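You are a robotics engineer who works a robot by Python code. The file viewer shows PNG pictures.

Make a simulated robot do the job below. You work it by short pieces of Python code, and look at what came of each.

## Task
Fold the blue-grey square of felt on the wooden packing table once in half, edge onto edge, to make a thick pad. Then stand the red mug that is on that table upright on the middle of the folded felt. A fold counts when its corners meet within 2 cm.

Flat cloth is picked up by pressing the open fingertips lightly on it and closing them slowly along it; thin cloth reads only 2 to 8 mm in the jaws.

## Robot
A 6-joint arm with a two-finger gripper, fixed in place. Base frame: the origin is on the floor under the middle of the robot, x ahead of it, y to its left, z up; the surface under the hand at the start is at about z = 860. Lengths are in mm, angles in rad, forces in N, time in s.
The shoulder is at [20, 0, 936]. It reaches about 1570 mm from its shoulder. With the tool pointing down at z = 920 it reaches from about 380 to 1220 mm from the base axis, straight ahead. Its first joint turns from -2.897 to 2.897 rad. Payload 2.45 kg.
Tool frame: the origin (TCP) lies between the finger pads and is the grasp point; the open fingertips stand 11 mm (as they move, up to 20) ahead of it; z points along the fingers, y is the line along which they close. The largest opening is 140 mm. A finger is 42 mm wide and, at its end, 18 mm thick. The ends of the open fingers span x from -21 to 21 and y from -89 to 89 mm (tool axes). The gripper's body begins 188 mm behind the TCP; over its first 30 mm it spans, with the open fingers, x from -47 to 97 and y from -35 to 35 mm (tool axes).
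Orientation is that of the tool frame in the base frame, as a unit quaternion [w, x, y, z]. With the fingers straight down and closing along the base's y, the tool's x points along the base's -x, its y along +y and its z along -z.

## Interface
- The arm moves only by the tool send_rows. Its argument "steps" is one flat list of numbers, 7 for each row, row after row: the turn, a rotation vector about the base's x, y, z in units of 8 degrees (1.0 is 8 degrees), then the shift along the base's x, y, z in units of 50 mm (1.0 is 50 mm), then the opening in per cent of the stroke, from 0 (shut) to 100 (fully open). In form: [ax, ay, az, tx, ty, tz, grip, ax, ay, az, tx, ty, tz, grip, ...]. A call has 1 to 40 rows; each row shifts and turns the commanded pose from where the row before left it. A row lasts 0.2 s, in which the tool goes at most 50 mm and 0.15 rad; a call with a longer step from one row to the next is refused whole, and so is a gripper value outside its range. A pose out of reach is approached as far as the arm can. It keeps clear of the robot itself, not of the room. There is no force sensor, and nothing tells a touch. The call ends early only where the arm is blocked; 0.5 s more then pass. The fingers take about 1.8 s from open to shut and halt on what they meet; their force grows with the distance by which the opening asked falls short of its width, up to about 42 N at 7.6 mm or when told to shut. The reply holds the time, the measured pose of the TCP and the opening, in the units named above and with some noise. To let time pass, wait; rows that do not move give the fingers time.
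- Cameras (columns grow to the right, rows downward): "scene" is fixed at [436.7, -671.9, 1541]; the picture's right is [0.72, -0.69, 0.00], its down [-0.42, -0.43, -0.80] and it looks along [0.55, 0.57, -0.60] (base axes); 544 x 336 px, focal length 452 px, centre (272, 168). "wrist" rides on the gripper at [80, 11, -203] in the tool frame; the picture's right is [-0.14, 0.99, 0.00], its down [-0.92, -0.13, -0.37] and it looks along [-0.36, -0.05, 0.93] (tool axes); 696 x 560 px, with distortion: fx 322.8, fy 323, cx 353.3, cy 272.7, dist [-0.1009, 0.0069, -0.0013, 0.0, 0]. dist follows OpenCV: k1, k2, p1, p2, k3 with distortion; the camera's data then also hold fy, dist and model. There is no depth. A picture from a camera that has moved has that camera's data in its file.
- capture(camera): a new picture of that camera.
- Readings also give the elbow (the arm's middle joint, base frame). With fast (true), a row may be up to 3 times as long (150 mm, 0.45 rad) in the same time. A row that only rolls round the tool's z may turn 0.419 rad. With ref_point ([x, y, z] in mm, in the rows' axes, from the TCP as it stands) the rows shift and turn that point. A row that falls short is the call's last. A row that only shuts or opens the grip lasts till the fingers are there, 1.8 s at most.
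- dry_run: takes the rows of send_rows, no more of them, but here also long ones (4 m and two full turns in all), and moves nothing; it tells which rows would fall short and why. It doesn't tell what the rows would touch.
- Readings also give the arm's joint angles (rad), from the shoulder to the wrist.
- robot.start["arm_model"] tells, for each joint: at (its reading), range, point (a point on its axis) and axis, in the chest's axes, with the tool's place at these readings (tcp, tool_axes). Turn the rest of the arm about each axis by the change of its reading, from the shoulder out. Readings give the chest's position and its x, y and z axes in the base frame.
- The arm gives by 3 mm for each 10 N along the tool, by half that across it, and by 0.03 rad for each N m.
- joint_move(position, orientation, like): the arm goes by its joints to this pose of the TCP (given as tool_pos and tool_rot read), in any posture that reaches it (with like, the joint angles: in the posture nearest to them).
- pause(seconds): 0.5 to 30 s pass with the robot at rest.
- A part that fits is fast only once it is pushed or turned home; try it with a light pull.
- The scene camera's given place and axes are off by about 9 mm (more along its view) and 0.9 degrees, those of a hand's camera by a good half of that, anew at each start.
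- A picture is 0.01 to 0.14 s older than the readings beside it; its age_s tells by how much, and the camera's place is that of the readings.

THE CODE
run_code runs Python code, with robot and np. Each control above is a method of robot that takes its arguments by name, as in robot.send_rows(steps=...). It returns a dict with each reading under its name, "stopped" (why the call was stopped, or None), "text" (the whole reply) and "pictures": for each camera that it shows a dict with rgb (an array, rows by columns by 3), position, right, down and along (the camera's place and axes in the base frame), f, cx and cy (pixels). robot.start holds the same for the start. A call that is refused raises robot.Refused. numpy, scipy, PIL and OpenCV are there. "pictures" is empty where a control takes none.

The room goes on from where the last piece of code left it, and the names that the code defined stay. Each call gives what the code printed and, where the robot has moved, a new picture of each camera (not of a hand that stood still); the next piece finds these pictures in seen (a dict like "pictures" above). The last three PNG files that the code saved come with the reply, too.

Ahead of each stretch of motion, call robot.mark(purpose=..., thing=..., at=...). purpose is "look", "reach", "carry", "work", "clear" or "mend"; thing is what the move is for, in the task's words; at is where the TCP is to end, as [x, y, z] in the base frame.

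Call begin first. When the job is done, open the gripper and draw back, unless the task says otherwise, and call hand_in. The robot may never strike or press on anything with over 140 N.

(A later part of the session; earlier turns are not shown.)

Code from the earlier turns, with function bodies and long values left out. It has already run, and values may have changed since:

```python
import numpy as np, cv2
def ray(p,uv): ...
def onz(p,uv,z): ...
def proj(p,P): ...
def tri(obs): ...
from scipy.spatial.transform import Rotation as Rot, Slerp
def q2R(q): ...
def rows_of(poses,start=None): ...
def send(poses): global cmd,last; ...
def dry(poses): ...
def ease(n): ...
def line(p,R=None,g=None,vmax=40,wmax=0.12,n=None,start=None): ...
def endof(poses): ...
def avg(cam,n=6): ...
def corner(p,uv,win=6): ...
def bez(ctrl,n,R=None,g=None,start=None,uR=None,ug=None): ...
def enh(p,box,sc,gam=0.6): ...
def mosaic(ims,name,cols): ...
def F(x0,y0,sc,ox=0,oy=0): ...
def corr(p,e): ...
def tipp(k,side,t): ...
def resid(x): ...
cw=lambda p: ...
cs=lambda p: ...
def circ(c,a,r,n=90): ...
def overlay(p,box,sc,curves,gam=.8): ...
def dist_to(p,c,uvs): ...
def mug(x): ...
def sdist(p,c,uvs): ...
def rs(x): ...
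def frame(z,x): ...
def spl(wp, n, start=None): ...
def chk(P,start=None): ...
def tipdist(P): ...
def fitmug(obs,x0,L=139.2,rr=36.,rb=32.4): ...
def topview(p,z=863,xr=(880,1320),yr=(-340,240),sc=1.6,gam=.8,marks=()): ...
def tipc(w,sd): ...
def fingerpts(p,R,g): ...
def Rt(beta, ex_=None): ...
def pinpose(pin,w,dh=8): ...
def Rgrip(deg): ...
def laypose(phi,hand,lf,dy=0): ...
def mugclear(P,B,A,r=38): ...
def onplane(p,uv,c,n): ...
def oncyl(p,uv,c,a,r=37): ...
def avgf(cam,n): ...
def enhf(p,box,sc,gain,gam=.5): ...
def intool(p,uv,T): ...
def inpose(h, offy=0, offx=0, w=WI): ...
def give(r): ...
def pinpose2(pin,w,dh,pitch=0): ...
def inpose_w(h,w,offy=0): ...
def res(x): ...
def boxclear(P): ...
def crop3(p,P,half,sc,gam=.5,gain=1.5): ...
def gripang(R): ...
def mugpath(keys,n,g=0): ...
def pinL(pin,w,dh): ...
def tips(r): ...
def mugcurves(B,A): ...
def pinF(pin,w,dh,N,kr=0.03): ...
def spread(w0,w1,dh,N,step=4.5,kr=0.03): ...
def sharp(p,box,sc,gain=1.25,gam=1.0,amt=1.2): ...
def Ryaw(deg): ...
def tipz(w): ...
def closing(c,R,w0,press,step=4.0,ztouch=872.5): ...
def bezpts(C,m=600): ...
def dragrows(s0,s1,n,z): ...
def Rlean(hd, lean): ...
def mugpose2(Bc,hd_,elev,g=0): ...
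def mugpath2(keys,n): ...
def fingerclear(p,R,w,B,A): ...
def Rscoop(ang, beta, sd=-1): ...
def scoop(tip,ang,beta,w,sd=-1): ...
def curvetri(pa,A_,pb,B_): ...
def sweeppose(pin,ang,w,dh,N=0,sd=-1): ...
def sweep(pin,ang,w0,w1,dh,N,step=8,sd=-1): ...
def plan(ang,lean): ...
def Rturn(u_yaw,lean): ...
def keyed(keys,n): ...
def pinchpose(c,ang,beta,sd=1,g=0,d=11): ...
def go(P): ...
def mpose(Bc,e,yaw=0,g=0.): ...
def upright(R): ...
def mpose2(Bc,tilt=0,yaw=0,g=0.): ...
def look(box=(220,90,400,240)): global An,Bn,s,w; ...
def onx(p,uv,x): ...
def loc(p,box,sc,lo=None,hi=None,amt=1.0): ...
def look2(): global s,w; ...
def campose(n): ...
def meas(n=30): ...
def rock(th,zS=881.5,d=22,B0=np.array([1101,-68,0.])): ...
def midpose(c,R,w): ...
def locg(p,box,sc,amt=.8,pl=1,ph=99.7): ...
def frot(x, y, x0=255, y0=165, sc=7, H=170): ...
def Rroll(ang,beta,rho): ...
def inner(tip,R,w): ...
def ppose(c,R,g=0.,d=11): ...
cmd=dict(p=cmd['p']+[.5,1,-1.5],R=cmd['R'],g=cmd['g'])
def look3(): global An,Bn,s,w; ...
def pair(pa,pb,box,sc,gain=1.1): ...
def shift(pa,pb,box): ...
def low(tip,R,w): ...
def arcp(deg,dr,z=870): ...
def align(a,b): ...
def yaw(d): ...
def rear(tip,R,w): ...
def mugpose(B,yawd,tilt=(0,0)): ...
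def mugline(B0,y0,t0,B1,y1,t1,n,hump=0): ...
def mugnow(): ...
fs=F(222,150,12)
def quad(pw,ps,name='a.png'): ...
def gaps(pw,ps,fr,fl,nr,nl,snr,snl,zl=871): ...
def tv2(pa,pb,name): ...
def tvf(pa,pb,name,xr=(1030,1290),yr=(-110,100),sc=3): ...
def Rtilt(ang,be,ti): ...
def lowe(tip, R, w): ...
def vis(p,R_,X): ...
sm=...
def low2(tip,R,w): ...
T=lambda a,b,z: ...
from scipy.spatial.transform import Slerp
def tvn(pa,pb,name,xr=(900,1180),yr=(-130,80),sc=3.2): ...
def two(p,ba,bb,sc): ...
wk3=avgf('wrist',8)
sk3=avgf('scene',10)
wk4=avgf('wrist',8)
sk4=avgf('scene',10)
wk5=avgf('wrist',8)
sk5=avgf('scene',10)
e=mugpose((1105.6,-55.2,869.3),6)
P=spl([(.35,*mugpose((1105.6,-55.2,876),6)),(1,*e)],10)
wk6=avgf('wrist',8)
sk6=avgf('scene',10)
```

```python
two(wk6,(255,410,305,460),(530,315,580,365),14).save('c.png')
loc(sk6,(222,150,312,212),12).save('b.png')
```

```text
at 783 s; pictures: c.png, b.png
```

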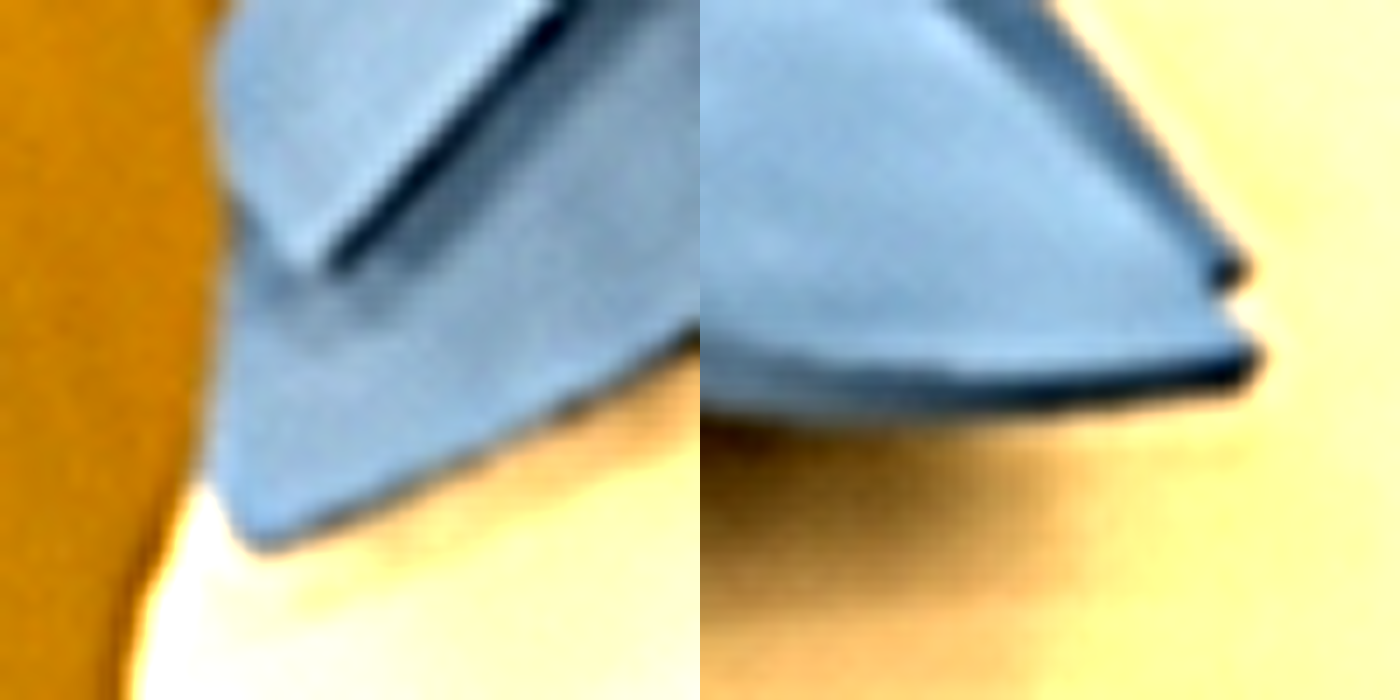

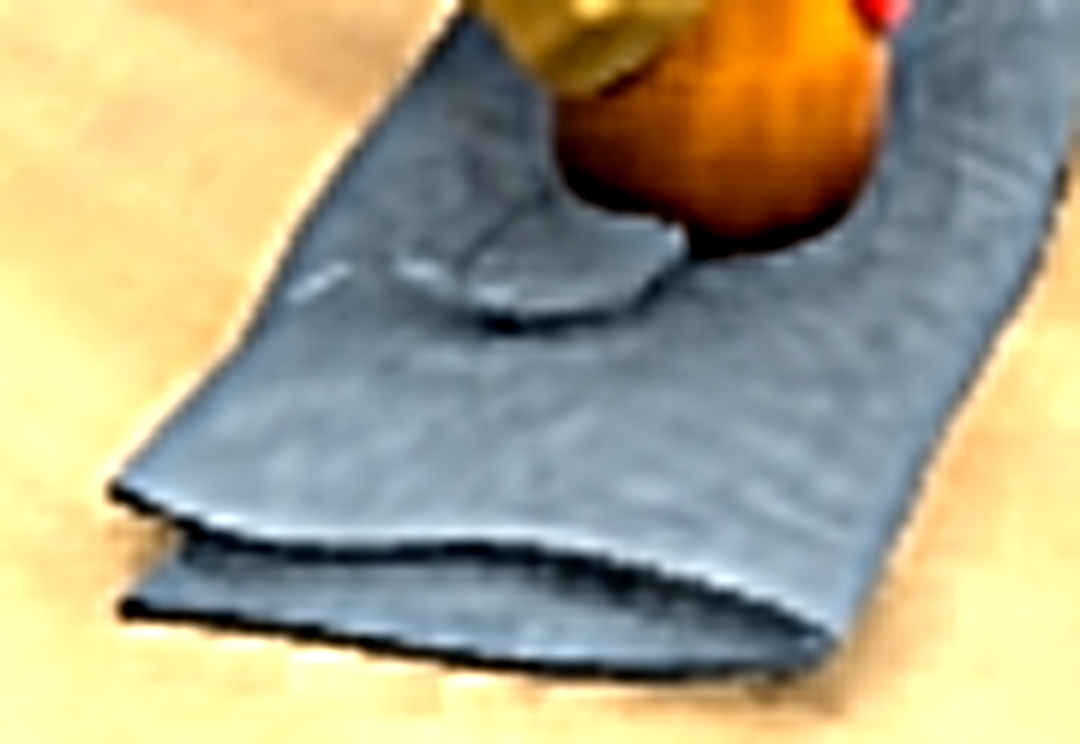

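```python
def meas(pw,ps,ba,bb,fr,fl,nr,nl,snr,snl,zl=868.5,zr=863):
    W_=cw(pw);S_=cs(ps);fa=F(ba[0],ba[1],14);fb=F(bb[0],bb[1],14,700,0)
    a=onz(W_,fa(*fr),zr);b=onz(W_,fa(*fl),zl)
    c,e1=tri([(W_,fb(*nr)),(S_,fs(*snr))]);d,e2=tri([(W_,fb(*nl)),(S_,fs(*snl))])
    print('FR',a.round(1),'FL',b.round(1),(b-a).round(1),np.linalg.norm(b-a).round(1))
    print('NR',c.round(1),round(e1[0],1),'NL',d.round(1),round(e2[0],1),(d-c).round(1),np.linalg.norm(d-c).round(1))
meas(wk6,sk6,(255,410),(530,315),(258,548),(325,278),(1250,265),(1262,358),(120,607),(108,488))
```

```text
FR [1156.5   60.6  863. ] FL [1154.5   45.8  868.5] [ -2.  -14.8   5.5] 15.9
NR [928.7 -63.5 865.9] 1.0 NL [937.6 -51.6 883.3] 0.9 [ 8.9 11.9 17.3] 22.8
at 783 s; pictures: none, as the robot has not moved
```

```python
e=mugpose((1111.3,-51,869.3),-2)
robot.mark(purpose='mend',thing='red mug',at=[float(x) for x in e[0]])
P=spl([(.3,*mugpose((1105.8,-55,877),6)),(.65,*mugpose((1111.3,-51,877),-2)),(1,*e)],20);chk(P)
r=go(P);mugnow()
wk7=avgf('wrist',8);sk7=avgf('scene',10)
tvn(wk6,wk7,'a.png',xr=(900,1200),yr=(-120,80),sc=3.2)
loc(sk7,(222,150,312,212),12).save('b.png')
print(shift(wk6,wk7,(275,165,400,200)))
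Wq=cw(wk7);print(proj(Wq,np.array([[1155,53,866.],[933,-57,870]])).round())
```

```text
rows 20 max mm 1.9 max rad 0.03
t 786.9 pos [1111.4, -50.2, 946.8] cmd [1110.24  -49.29  947.27] rot err deg [0.23 0.19 0.43] w 77.0 stopped None
mug [1112.5  -50.6  871.8] [-0.1  0.2] w 77.0
(array([0.21, 0.17], dtype=float32), 0.9953726821132626)
[[302. 446.]
 [569. 308.]]
at 787 s; pictures: scene, wrist, a.png, b.png
```

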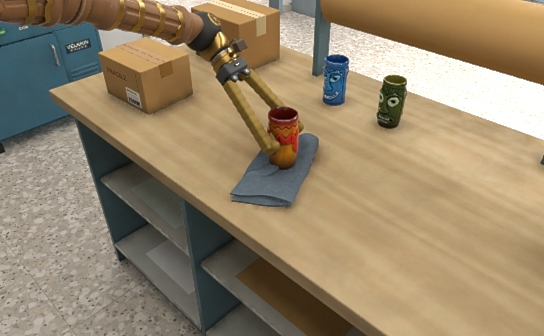

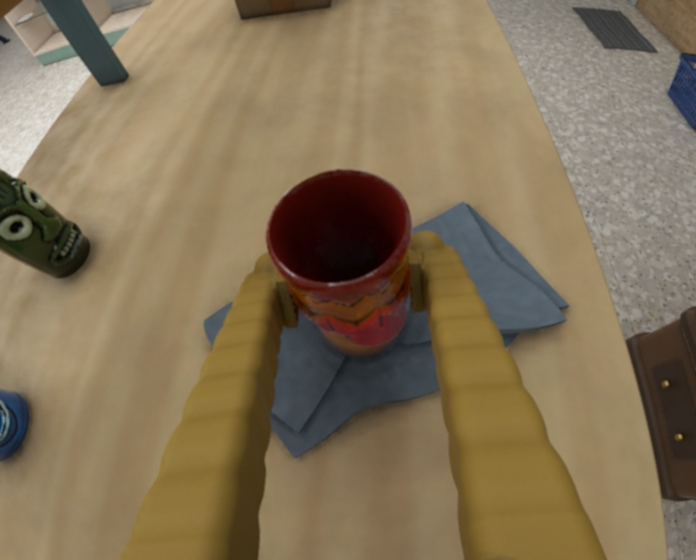

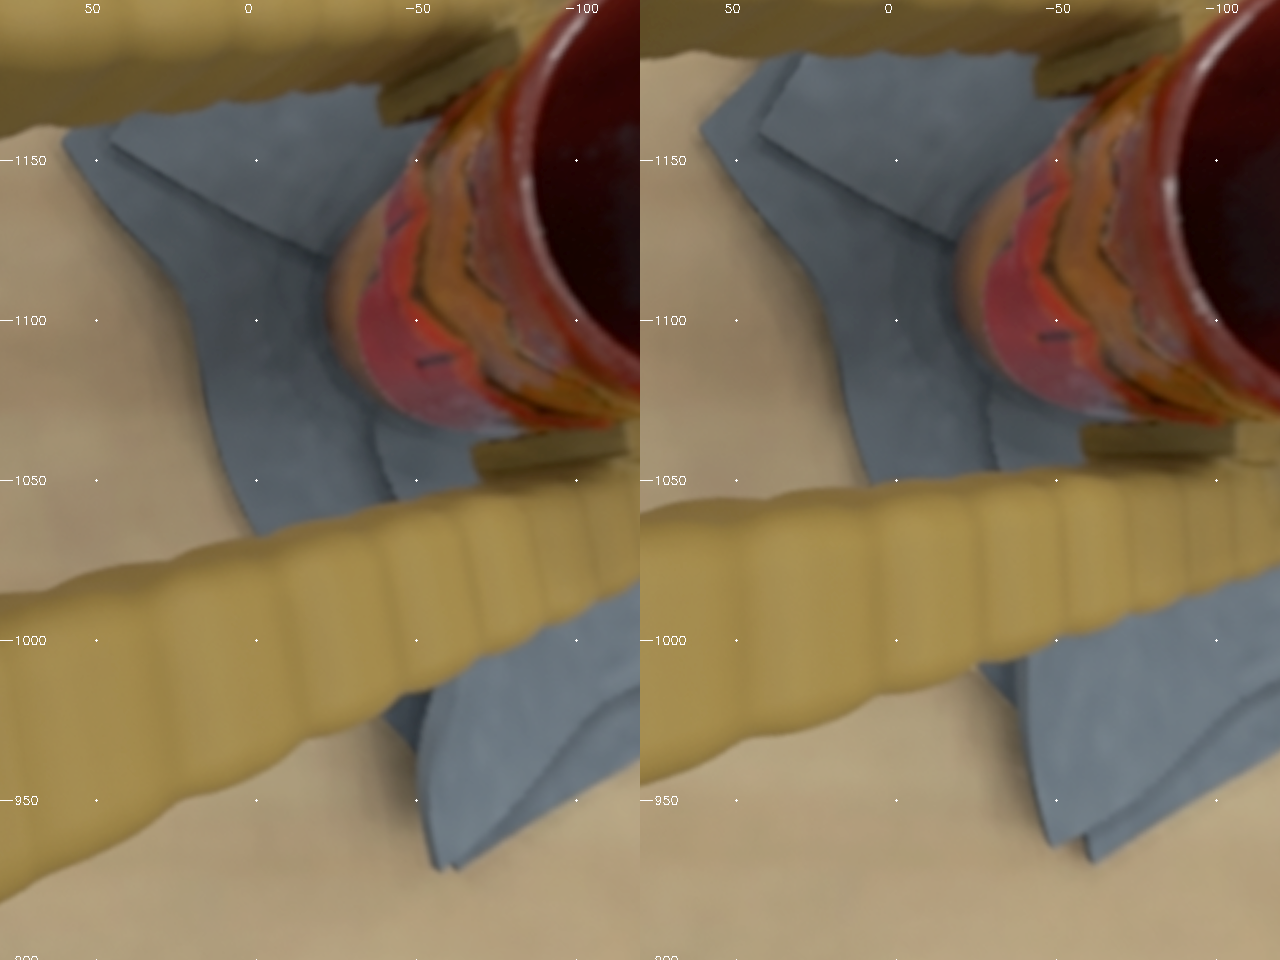

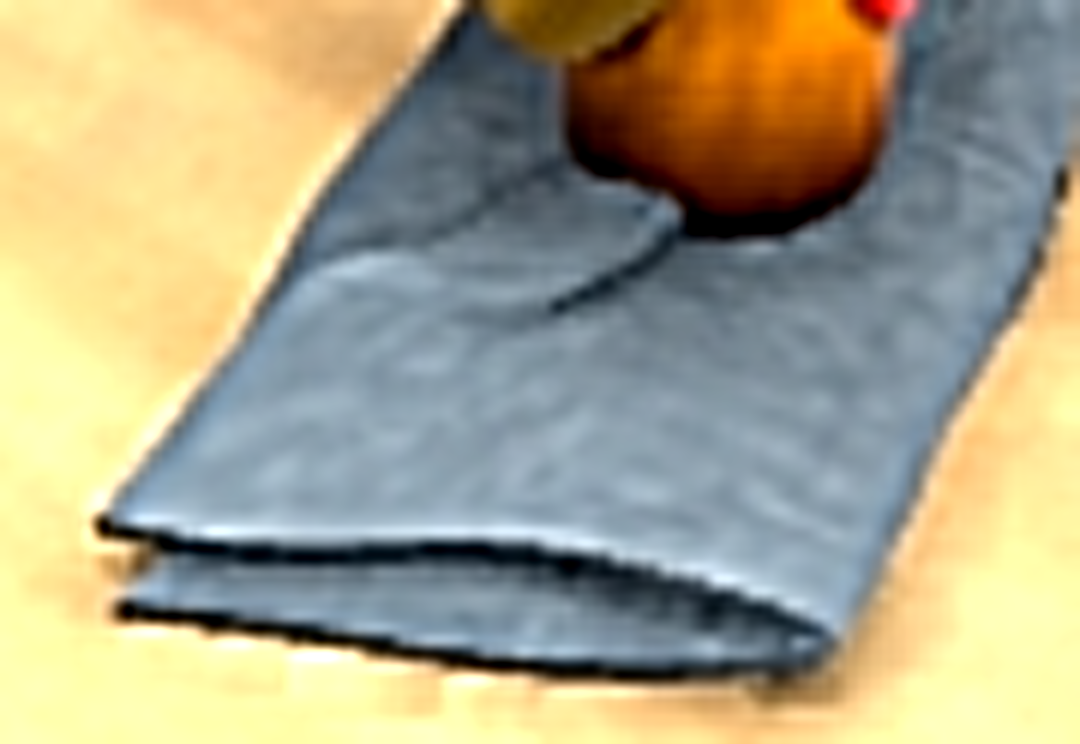

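```python
two(wk7,(275,415,325,465),(535,290,585,340),14).save('c.png')
```

```text
at 787 s; pictures: c.png
```

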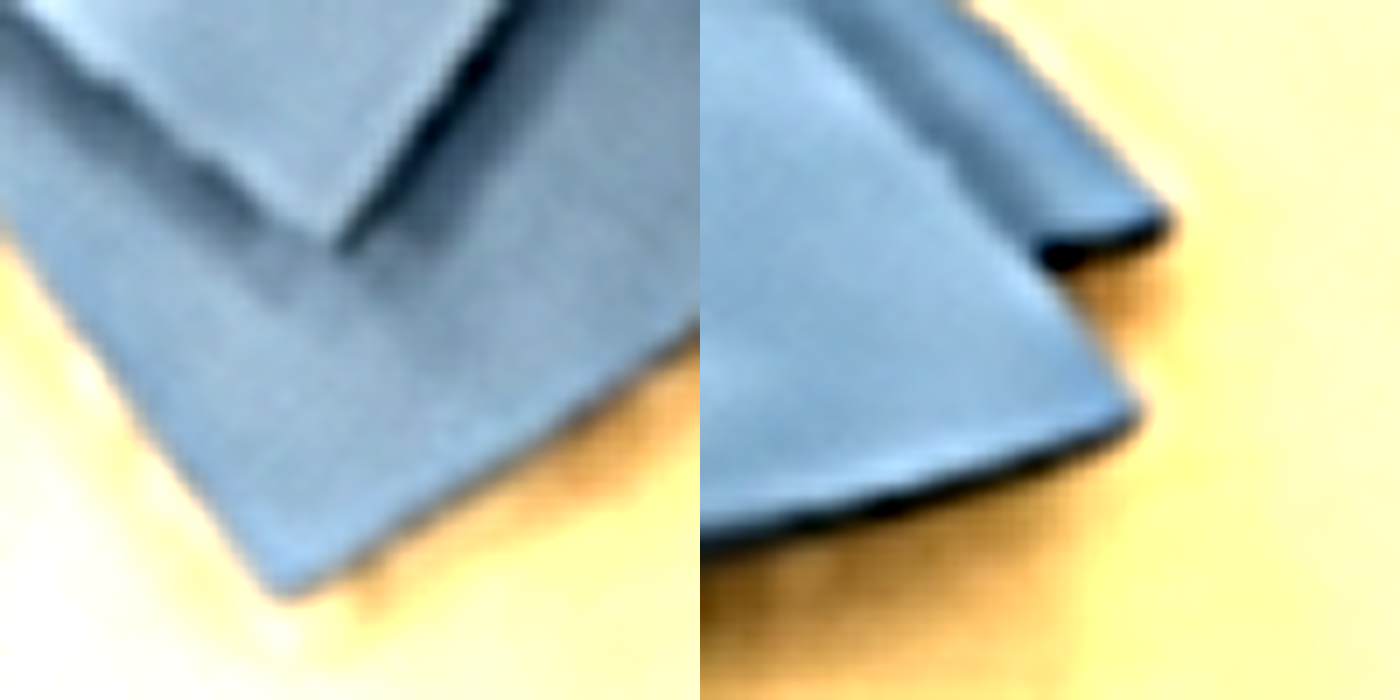

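```python
meas(wk7,sk7,(275,415),(535,290),(285,600),(335,255),(1175,222),(1142,412),(115,608),(97,522))
```

```text
FR [1160.6   61.5  863. ] FL [1158.    43.4  868.5] [ -2.5 -18.1   5.5] 19.1
NR [929.5 -62.  864.2] 0.4 NL [938.7 -47.1 871.4] 0.3 [ 9.2 15.   7.1] 19.0
at 787 s; pictures: none, as the robot has not moved
```

```python
zg=cmd['R'].apply([0,0,1]);p0=cmd['p'].copy();R0=cmd['R']
robot.mark(purpose='clear',thing='red mug',at=[float(x) for x in p0-88*zg])
r=go([(p0,R0,w/1.4) for w in (75.5,79.5,83.5,88)])
sk8=avgf('scene',8);print(shift(sk7,sk8,(276,108,298,122)))
wk8=avgf('wrist',4);print(shift(wk7,wk8,(275,165,400,200)))
```

```text
t 788.5 pos [1111.4, -50.6, 946.4] cmd [1110.24  -49.29  947.27] rot err deg [0.23 0.25 0.58] w 88.7 stopped None
(array([-1.65, -1.17], dtype=float32), 0.9670181104337381)
(array([-3.85,  8.47], dtype=float32), 0.9945654626718018)
at 789 s; pictures: scene, wrist
```

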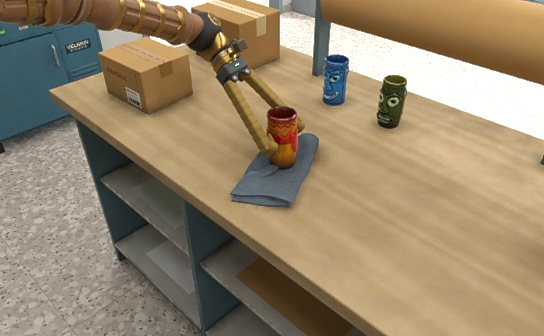

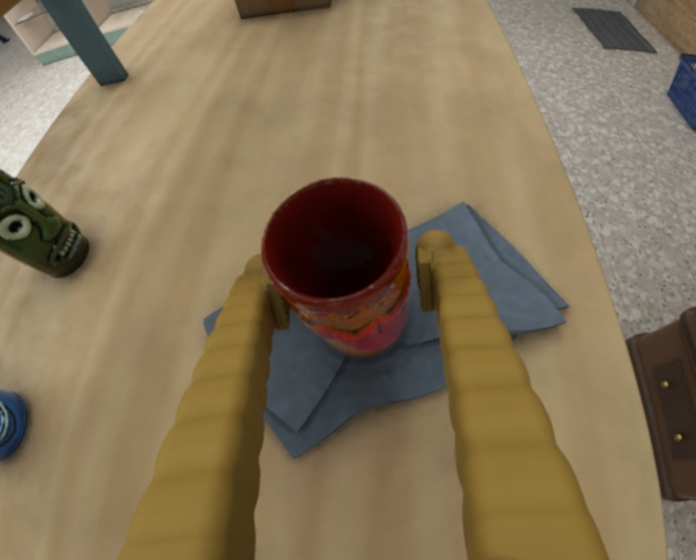

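```python
robot.mark(purpose='clear',thing='red mug',at=[float(x) for x in p0-90*zg])
P=[(p0,R0,98/1.4),(p0,R0,104/1.4)]
P+=spl([(1,p0-90*zg,R0,104/1.4)],9,start=dict(p=p0,R=R0,g=104/1.4));chk(P)
r=go(P);robot.pause(seconds=1.5)
wl0=avgf('wrist',8);sl0=avgf('scene',12)
Bs=np.array([1112.5,-50.3,871]);As=np.array([.008,.05,1]);As/=np.linalg.norm(As)
overlay(cw(wl0),(270,150,430,330),5,mugcurves(Bs,As)).save('a.png')
overlay(cs(sl0),(255,98,310,178),12,mugcurves(Bs,As)).save('b.png')
print(proj(cw(wl0),np.array([[1159,53,866.],[933,-55,870]])).round())
```

```text
rows 11 max mm 14.9 max rad 0.0
t 791.8 pos [1101.6, 16.5, 1005.9] cmd [1101.54   18.69 1005.61] rot err deg [0.23 0.25 0.58] w 104.4 stopped None
[[309. 373.]
 [519. 273.]]
at 793 s; pictures: scene, wrist, a.png, b.png
```

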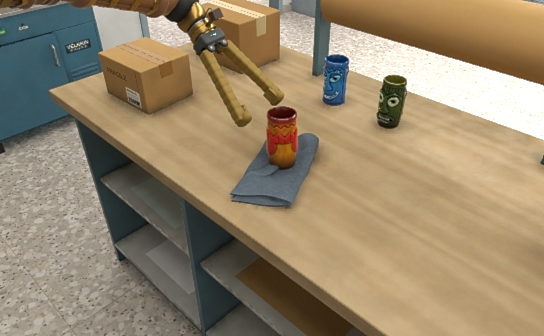

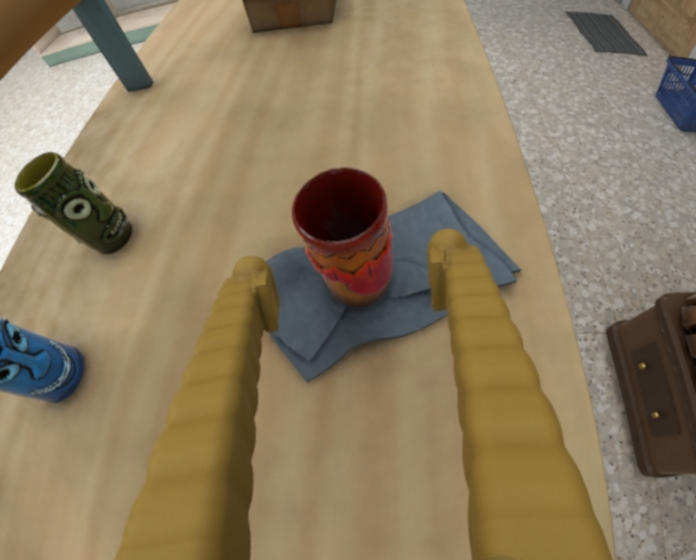

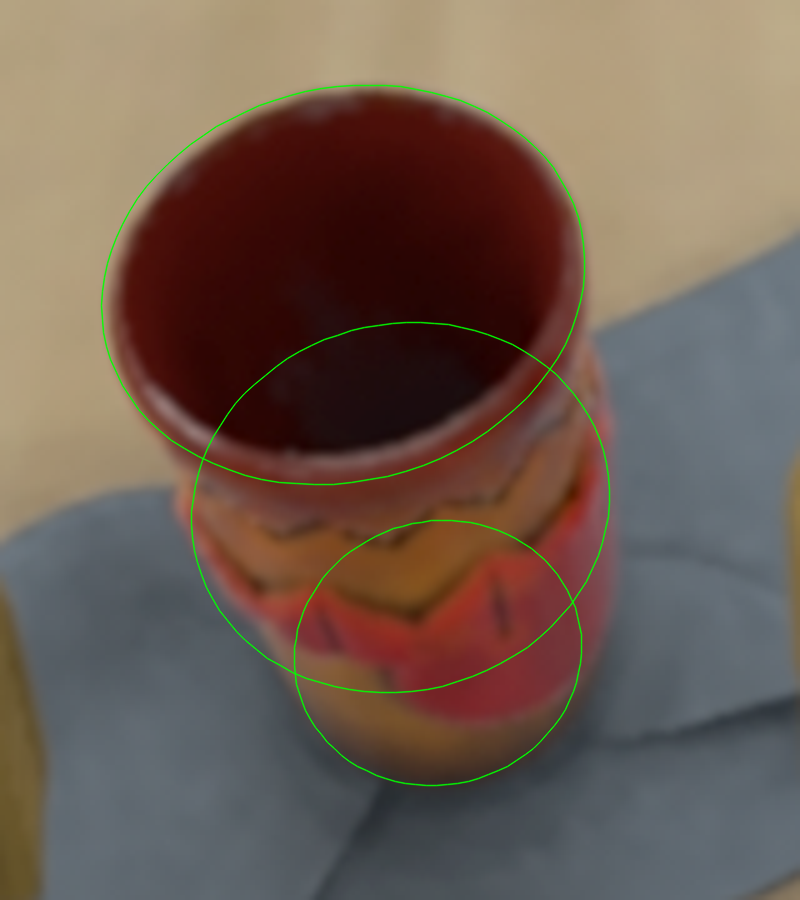

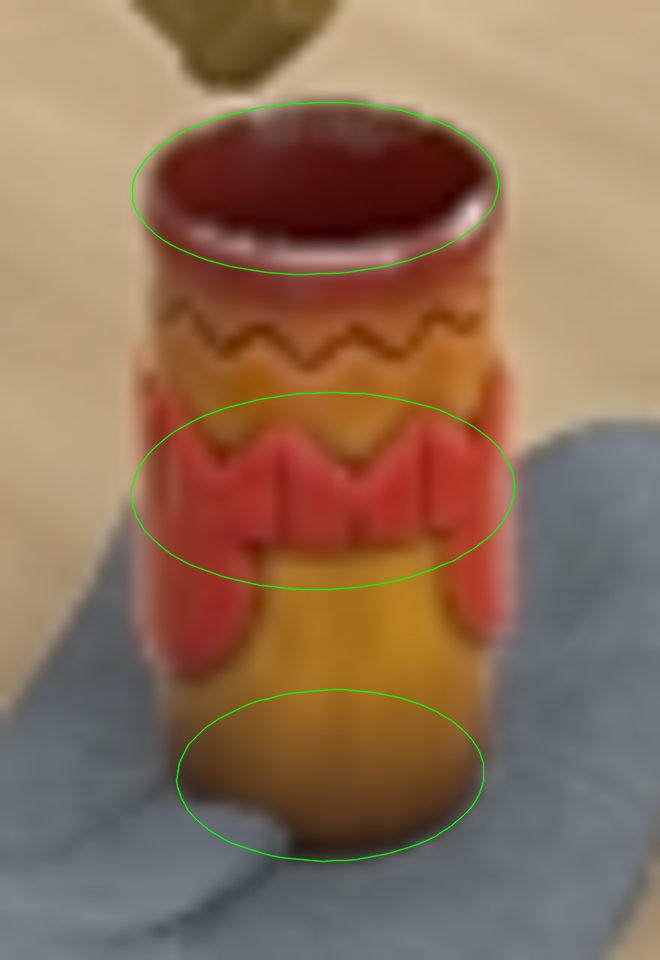

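```python
two(wl0,(285,340,335,390),(485,250,535,300),14).save('c.png')
loc(sl0,(222,150,312,212),12).save('b.png')
topview(cw(wl0),z=866,xr=(900,1290),yr=(-210,90),sc=2.8).save('a.png')
```

```text
at 793 s; pictures: c.png, b.png, a.png
```

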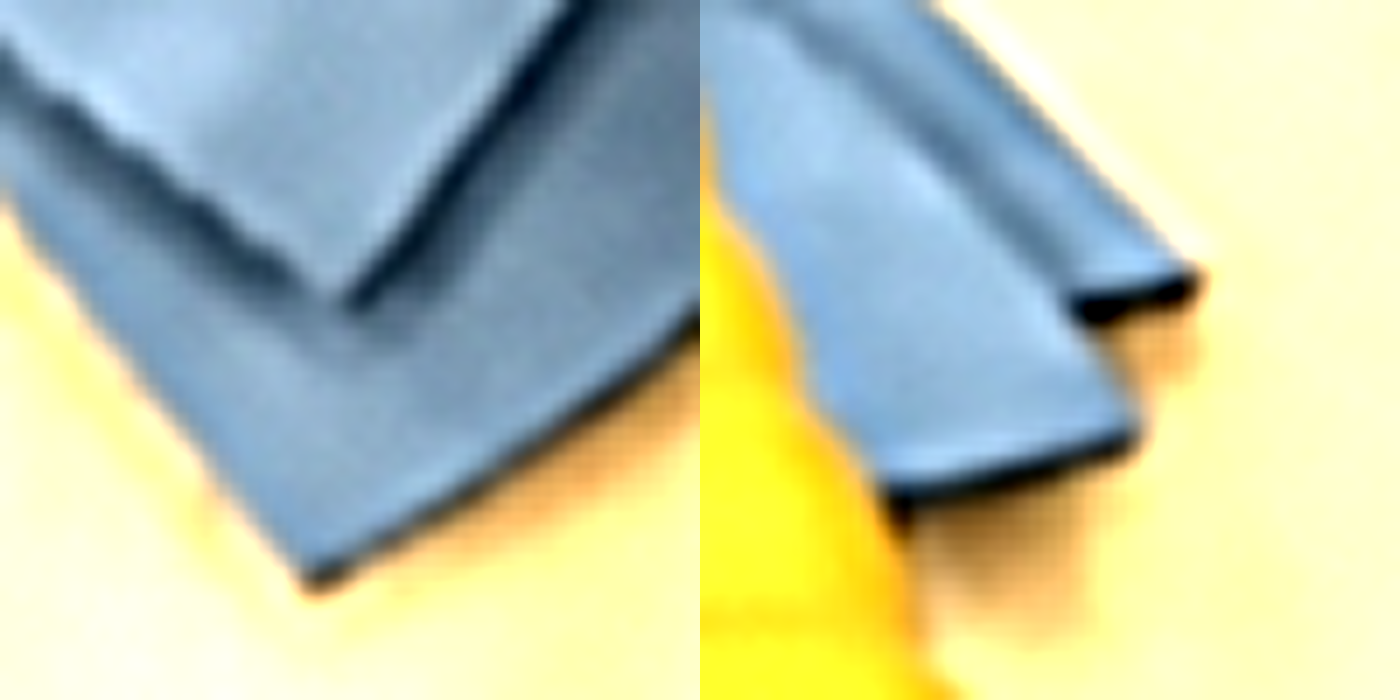

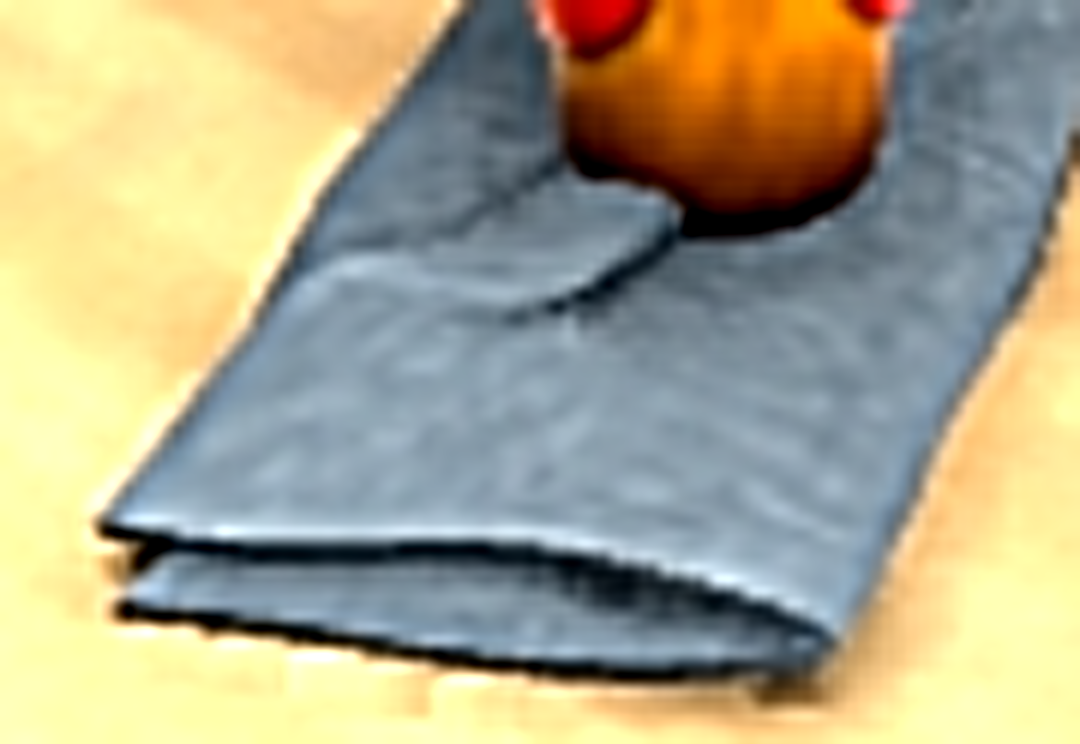

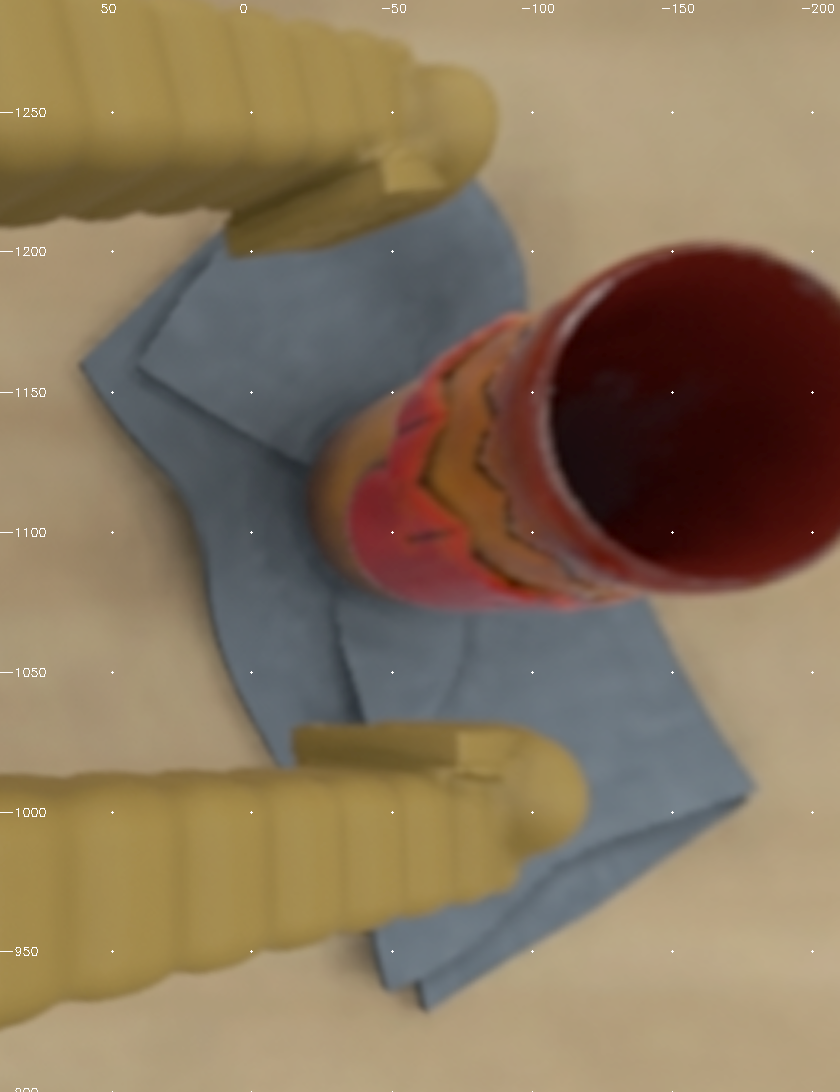

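```python
meas(wl0,sl0,(285,340),(485,250),(315,590),(342,312),(1203,282),(1138,440),(115,608),(99,525))
an=36;n=np.array([np.cos(np.radians(an)),np.sin(np.radians(an)),0]);t_=np.array([n[1],-n[0],0])
NR0=np.array([928.,-62.5,0]);T=lambda a,b,z:NR0+a*n+b*t_+[0,0,z]
R1=Rscoop(an,26,-1)
e=low2(T(-16,19,875),R1,24)
rv=(R1*cmd['R'].inv()).as_rotvec();print(np.degrees(rv).round())
sl=Slerp([0,1],Rot.concatenate([cmd['R'],R1]))
P=spl([(.2,np.array([1068,66,1022.]),sl(.1),98/1.4),(.45,np.array([990,52,1003.]),sl(.42),70/1.4),(.72,np.array([942,-45,950.]),sl(.85),34/1.4),(.88,e[0]+[-2,0,14],R1,24/1.4),(1,*e)],34);chk(P)
print(robot.dry_run(steps=rows_of(P)[0])['text'][:400])
for p,R,g_ in P[::3]+[P[-1]]:
    print(p.round(),[(p+R.apply(tipc(g_*1.4,s))).round() for s in(1,-1)],[c[0] for c in fingerclear(p,R,g_*1.4,Bs,As)])
```

```text
FR [1160.5   61.3  863. ] FL [1159.    42.2  868.5] [ -1.5 -19.1   5.5] 19.9
NR [928.8 -62.5 864.8] 0.6 NL [939.1 -46.3 869.8] 0.8 [10.3 16.2  5. ] 19.8
[  57.  -51. -146.]
rows 34 max mm 15.8 max rad 0.148
every row is in reach
[1100.   21. 1007.] [array([1039.,    9., 1001.]), array([1163.,   23., 1003.])] [np.float64(31.2), np.float64(40.1)]
[1087.   49. 1016.] [array([1026.,   43., 1008.]), array([1147.,   44., 1014.])] [np.float64(42.2), np.float64(71.9)]
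[1067.   66. 1022.] [array([1009.,   70., 1011.]), array([1124.,   52., 1022.])] [np.float64(46.2), np.float64(104.2)]
[1040.   64. 1018.] [array([ 989.,   80., 1004.]), array([1089.,   38., 1020.])] [np.float64(36.3), np.float64(126.9)]
[1009.   58. 1010.] [array([972.,  87., 994.]), array([1043.,   21., 1011.])] [np.float64(49.0), np.float64(146.7)]
[ 985.   49. 1001.] [array([964.,  85., 985.]), array([1003.,    8.,  998.])] [np.float64(69.7), np.float64(144.3)]
[966.  20. 986.] [array([961.,  57., 974.]), array([967., -17., 977.])] [np.float64(87.3), np.float64(120.7)]
[950. -19. 967.] [array([959.,  12., 960.]), array([940., -47., 952.])] [np.float64(113.0), np.float64(104.3)]
[941. -49. 946.] [array([957., -26., 943.]), array([929., -68., 929.])] [np.float64(127.7), np.float64(98.0)]
[937. -72. 921.] [array([957., -56., 920.]), array([925., -83., 902.])] [np.float64(138.1), np.float64(100.7)]
[937. -78. 903.] [array([957., -64., 903.]), array([925., -87., 884.])] [np.float64(141.4), np.float64(103.7)]
[938. -78. 895.] [array([958., -64., 894.]), array([926., -87., 875.])] [np.float64(142.8), np.float64(102.6)]
[938. -78. 895.] [array([958., -64., 894.]), array([926., -87., 875.])] [np.float64(142.8), np.float64(102.6)]
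at 793 s; pictures: scene, wrist
```

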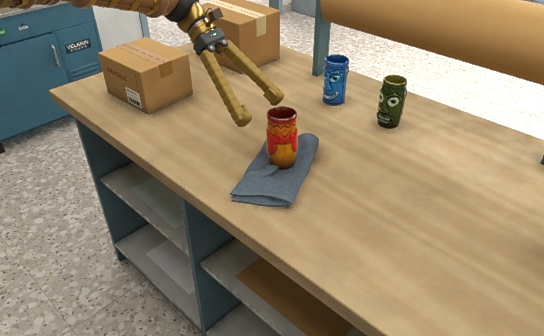

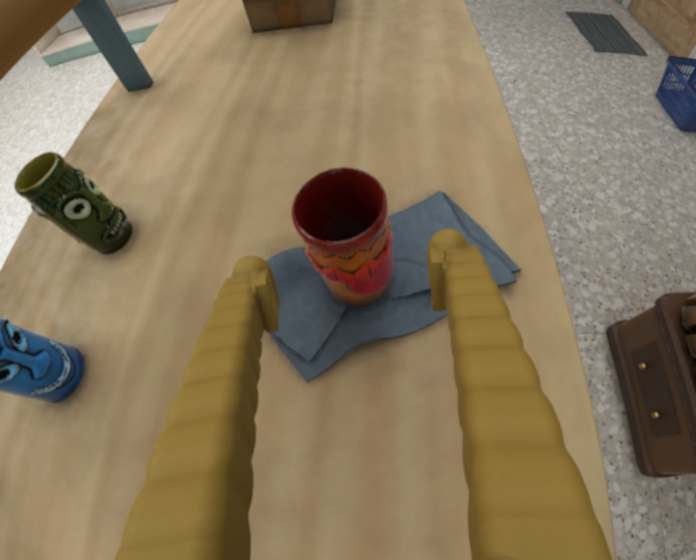

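```python
robot.mark(purpose='reach',thing='near corner of the felt',at=[float(x) for x in e[0]])
r=go(P);ta=tips(r)[1];print(ta.round(1),((ta-NR0)@n).round(1),(ta-T(-16,19,875)).round(1))
wl1=avgf('wrist',8);sl1=avgf('scene',8)
topview(cw(wl1),z=865,xr=(900,1200),yr=(-190,90),sc=3.4).save('b.png')
sharp(wl1,(280,180,460,360),5).save('a.png')
```

```text
t 800.5 pos [938.3, -78.6, 894.2] cmd [938.32 -78.49 894.53] rot err deg [-0.27 -0.07  0.39] w 24.8 stopped None
[926.  -87.8 874.5] -16.5 [-0.2 -0.5 -0.5]
at 801 s; pictures: scene, wrist, b.png, a.png
```

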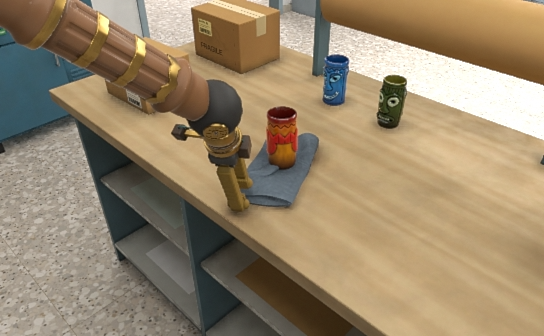

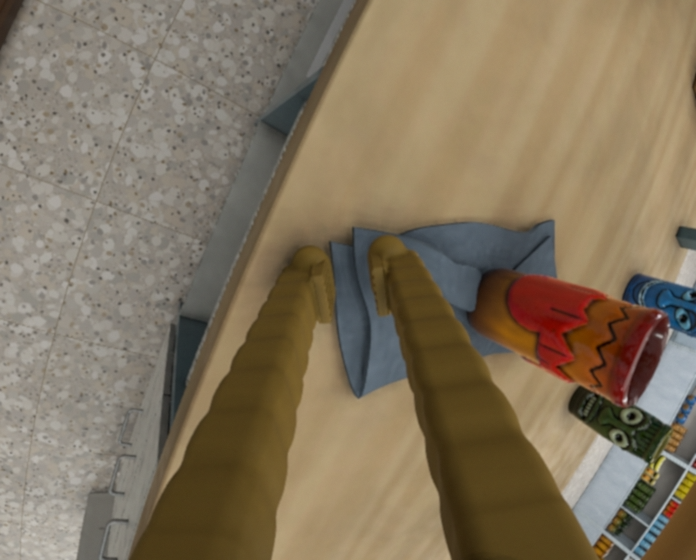

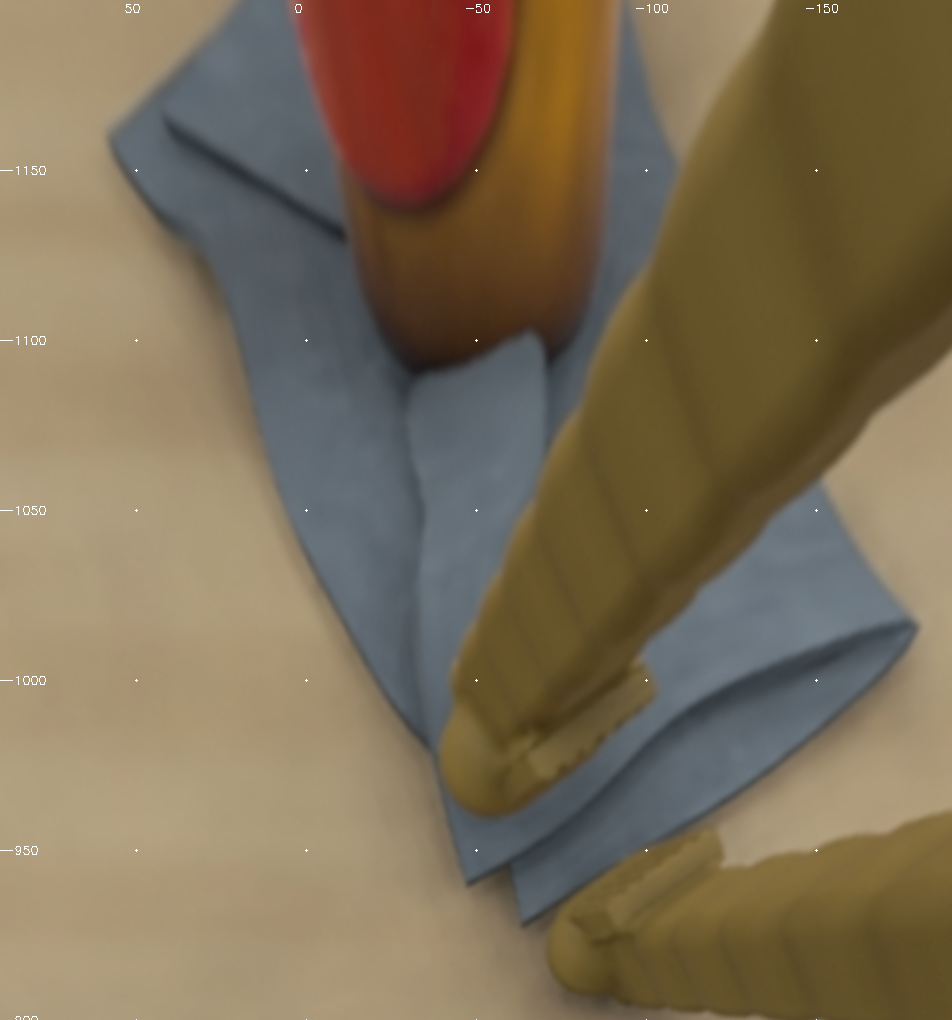

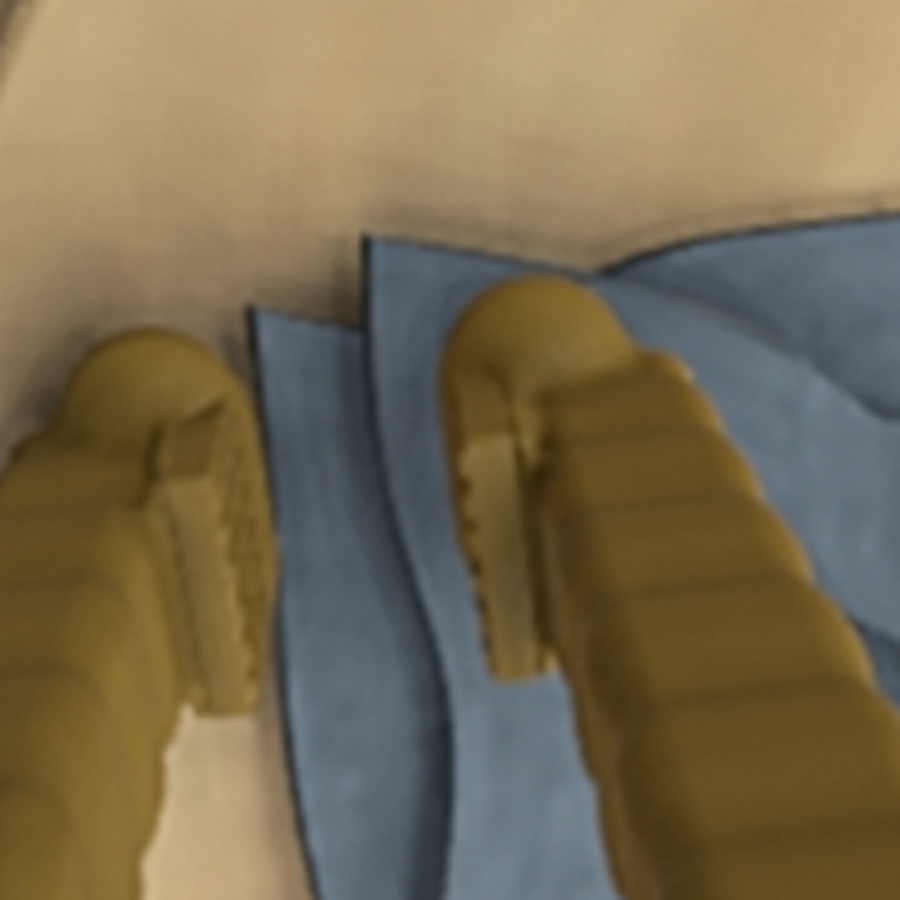

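```python
zc=872.0
e=low2(T(5,10,zc),R1,24)
robot.mark(purpose='work',thing='near corner of the felt',at=[float(x) for x in e[0]])
r=go(spl([(.3,*low2(T(-12.5,18,zc),R1,24)),(1,*e)],13));ta=tips(r)[1];print(ta.round(1),((ta-NR0)@n).round(1))
wl2=avgf('wrist',8)
tvn(wl1,wl2,'a.png')
sharp(wl2,(280,180,460,360),5).save('b.png')
```

```text
t 803.2 pos [949.3, -60.5, 890.2] cmd [950.02 -58.86 891.53] rot err deg [-0.52 -0.07  0.34] w 24.8 stopped None
[937.  -69.8 870.6] 3.0
at 803 s; pictures: scene, wrist, a.png, b.png
```

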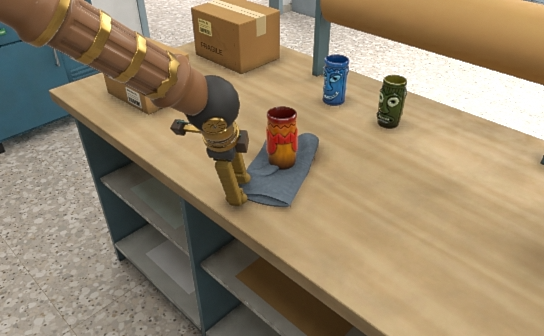

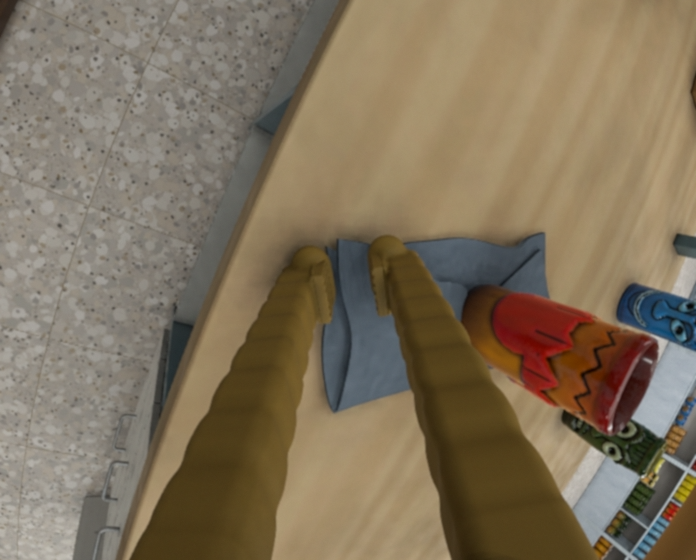

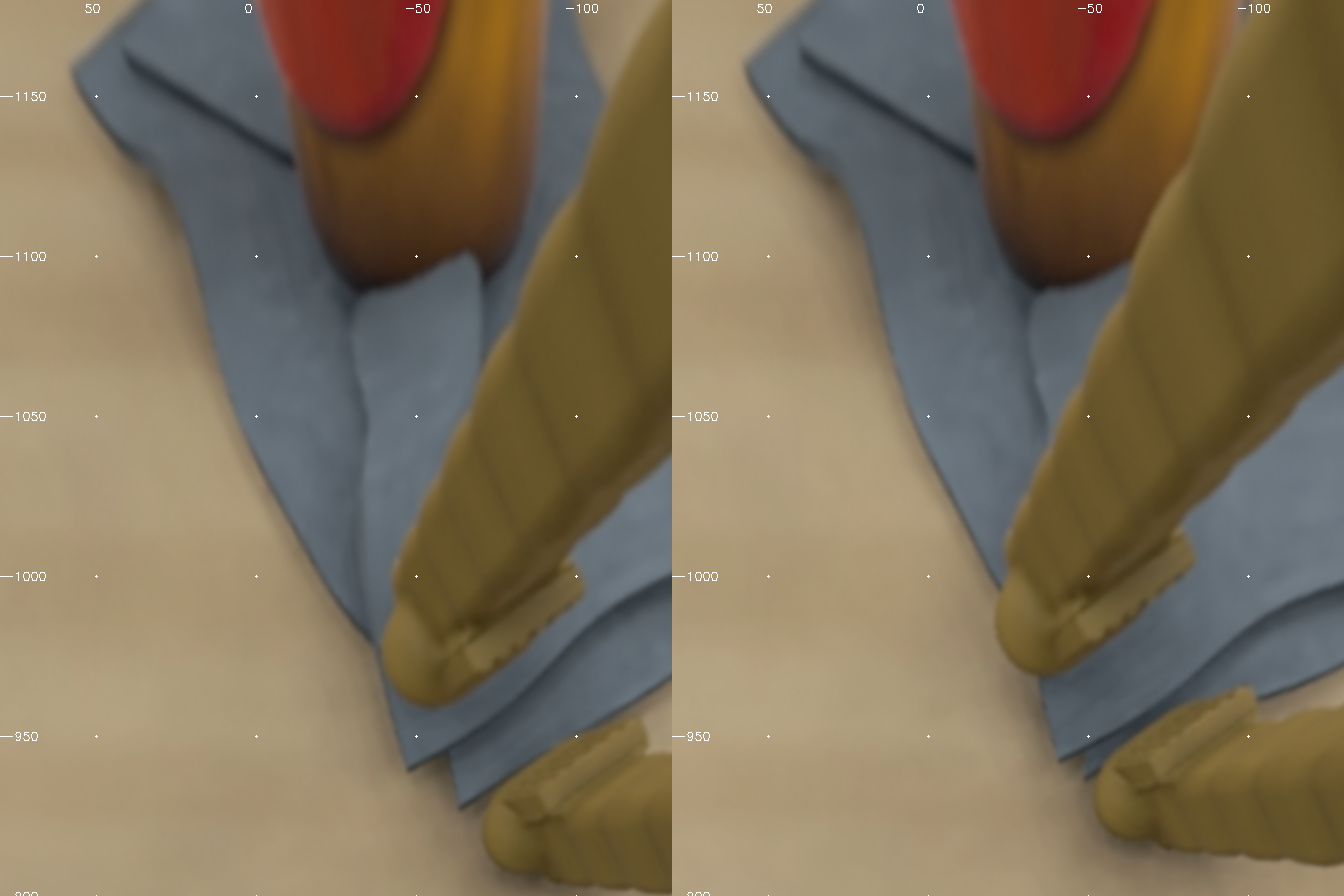

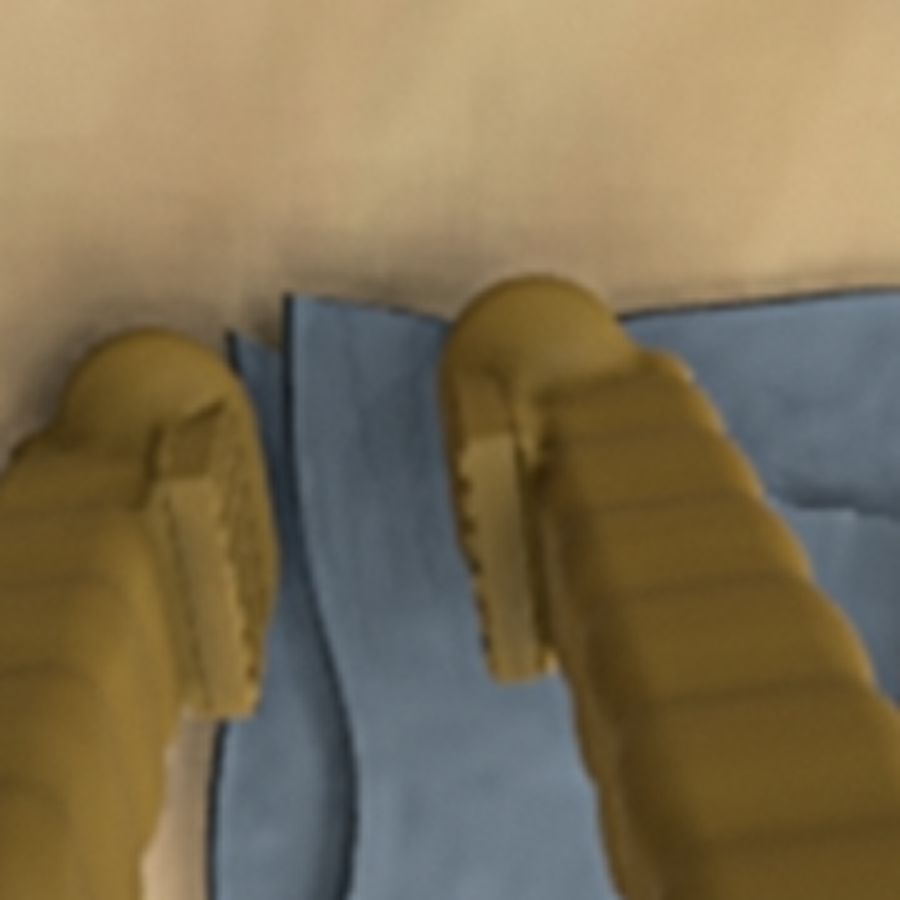

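```python
P=[];N=12
for i in range(1,N+1):
    s=i/N
    be=26-13*sm((s-.3)/.7);wn=24-20*sm((s-.2)/.65);wc=24-20*sm((s-.1)/.65);u=sm(s/.4)
    p,R_,g_=low2(T(5+4.5*u,10-2*u,zc-.4*u-1.0*sm((s-.75)/.25)),Rscoop(an,be,-1),wn);P.append((p,R_,wc/1.4))
chk(P)
robot.mark(purpose='work',thing='near corner of the felt',at=[float(x) for x in P[-1][0]])
r=go(P);print([t.round(1) for t in tips(r)],[((t-NR0)@n).round(1) for t in tips(r)])
wl3=avgf('wrist',6)
tvn(wl2,wl3,'a.png')
sharp(wl3,(280,180,460,360),5).save('b.png')
```

```text
rows 12 max mm 1.6 max rad 0.04
t 805.8 pos [949.3, -58.7, 883.8] cmd [947.89 -57.94 883.76] rot err deg [-0.29 -0.07  0.12] w 4.8 stopped None
[array([961. , -50.2, 876.1]), array([941.5, -64.5, 870.5])] [np.float64(34.0), np.float64(9.8)]
at 806 s; pictures: scene, wrist, a.png, b.png
```

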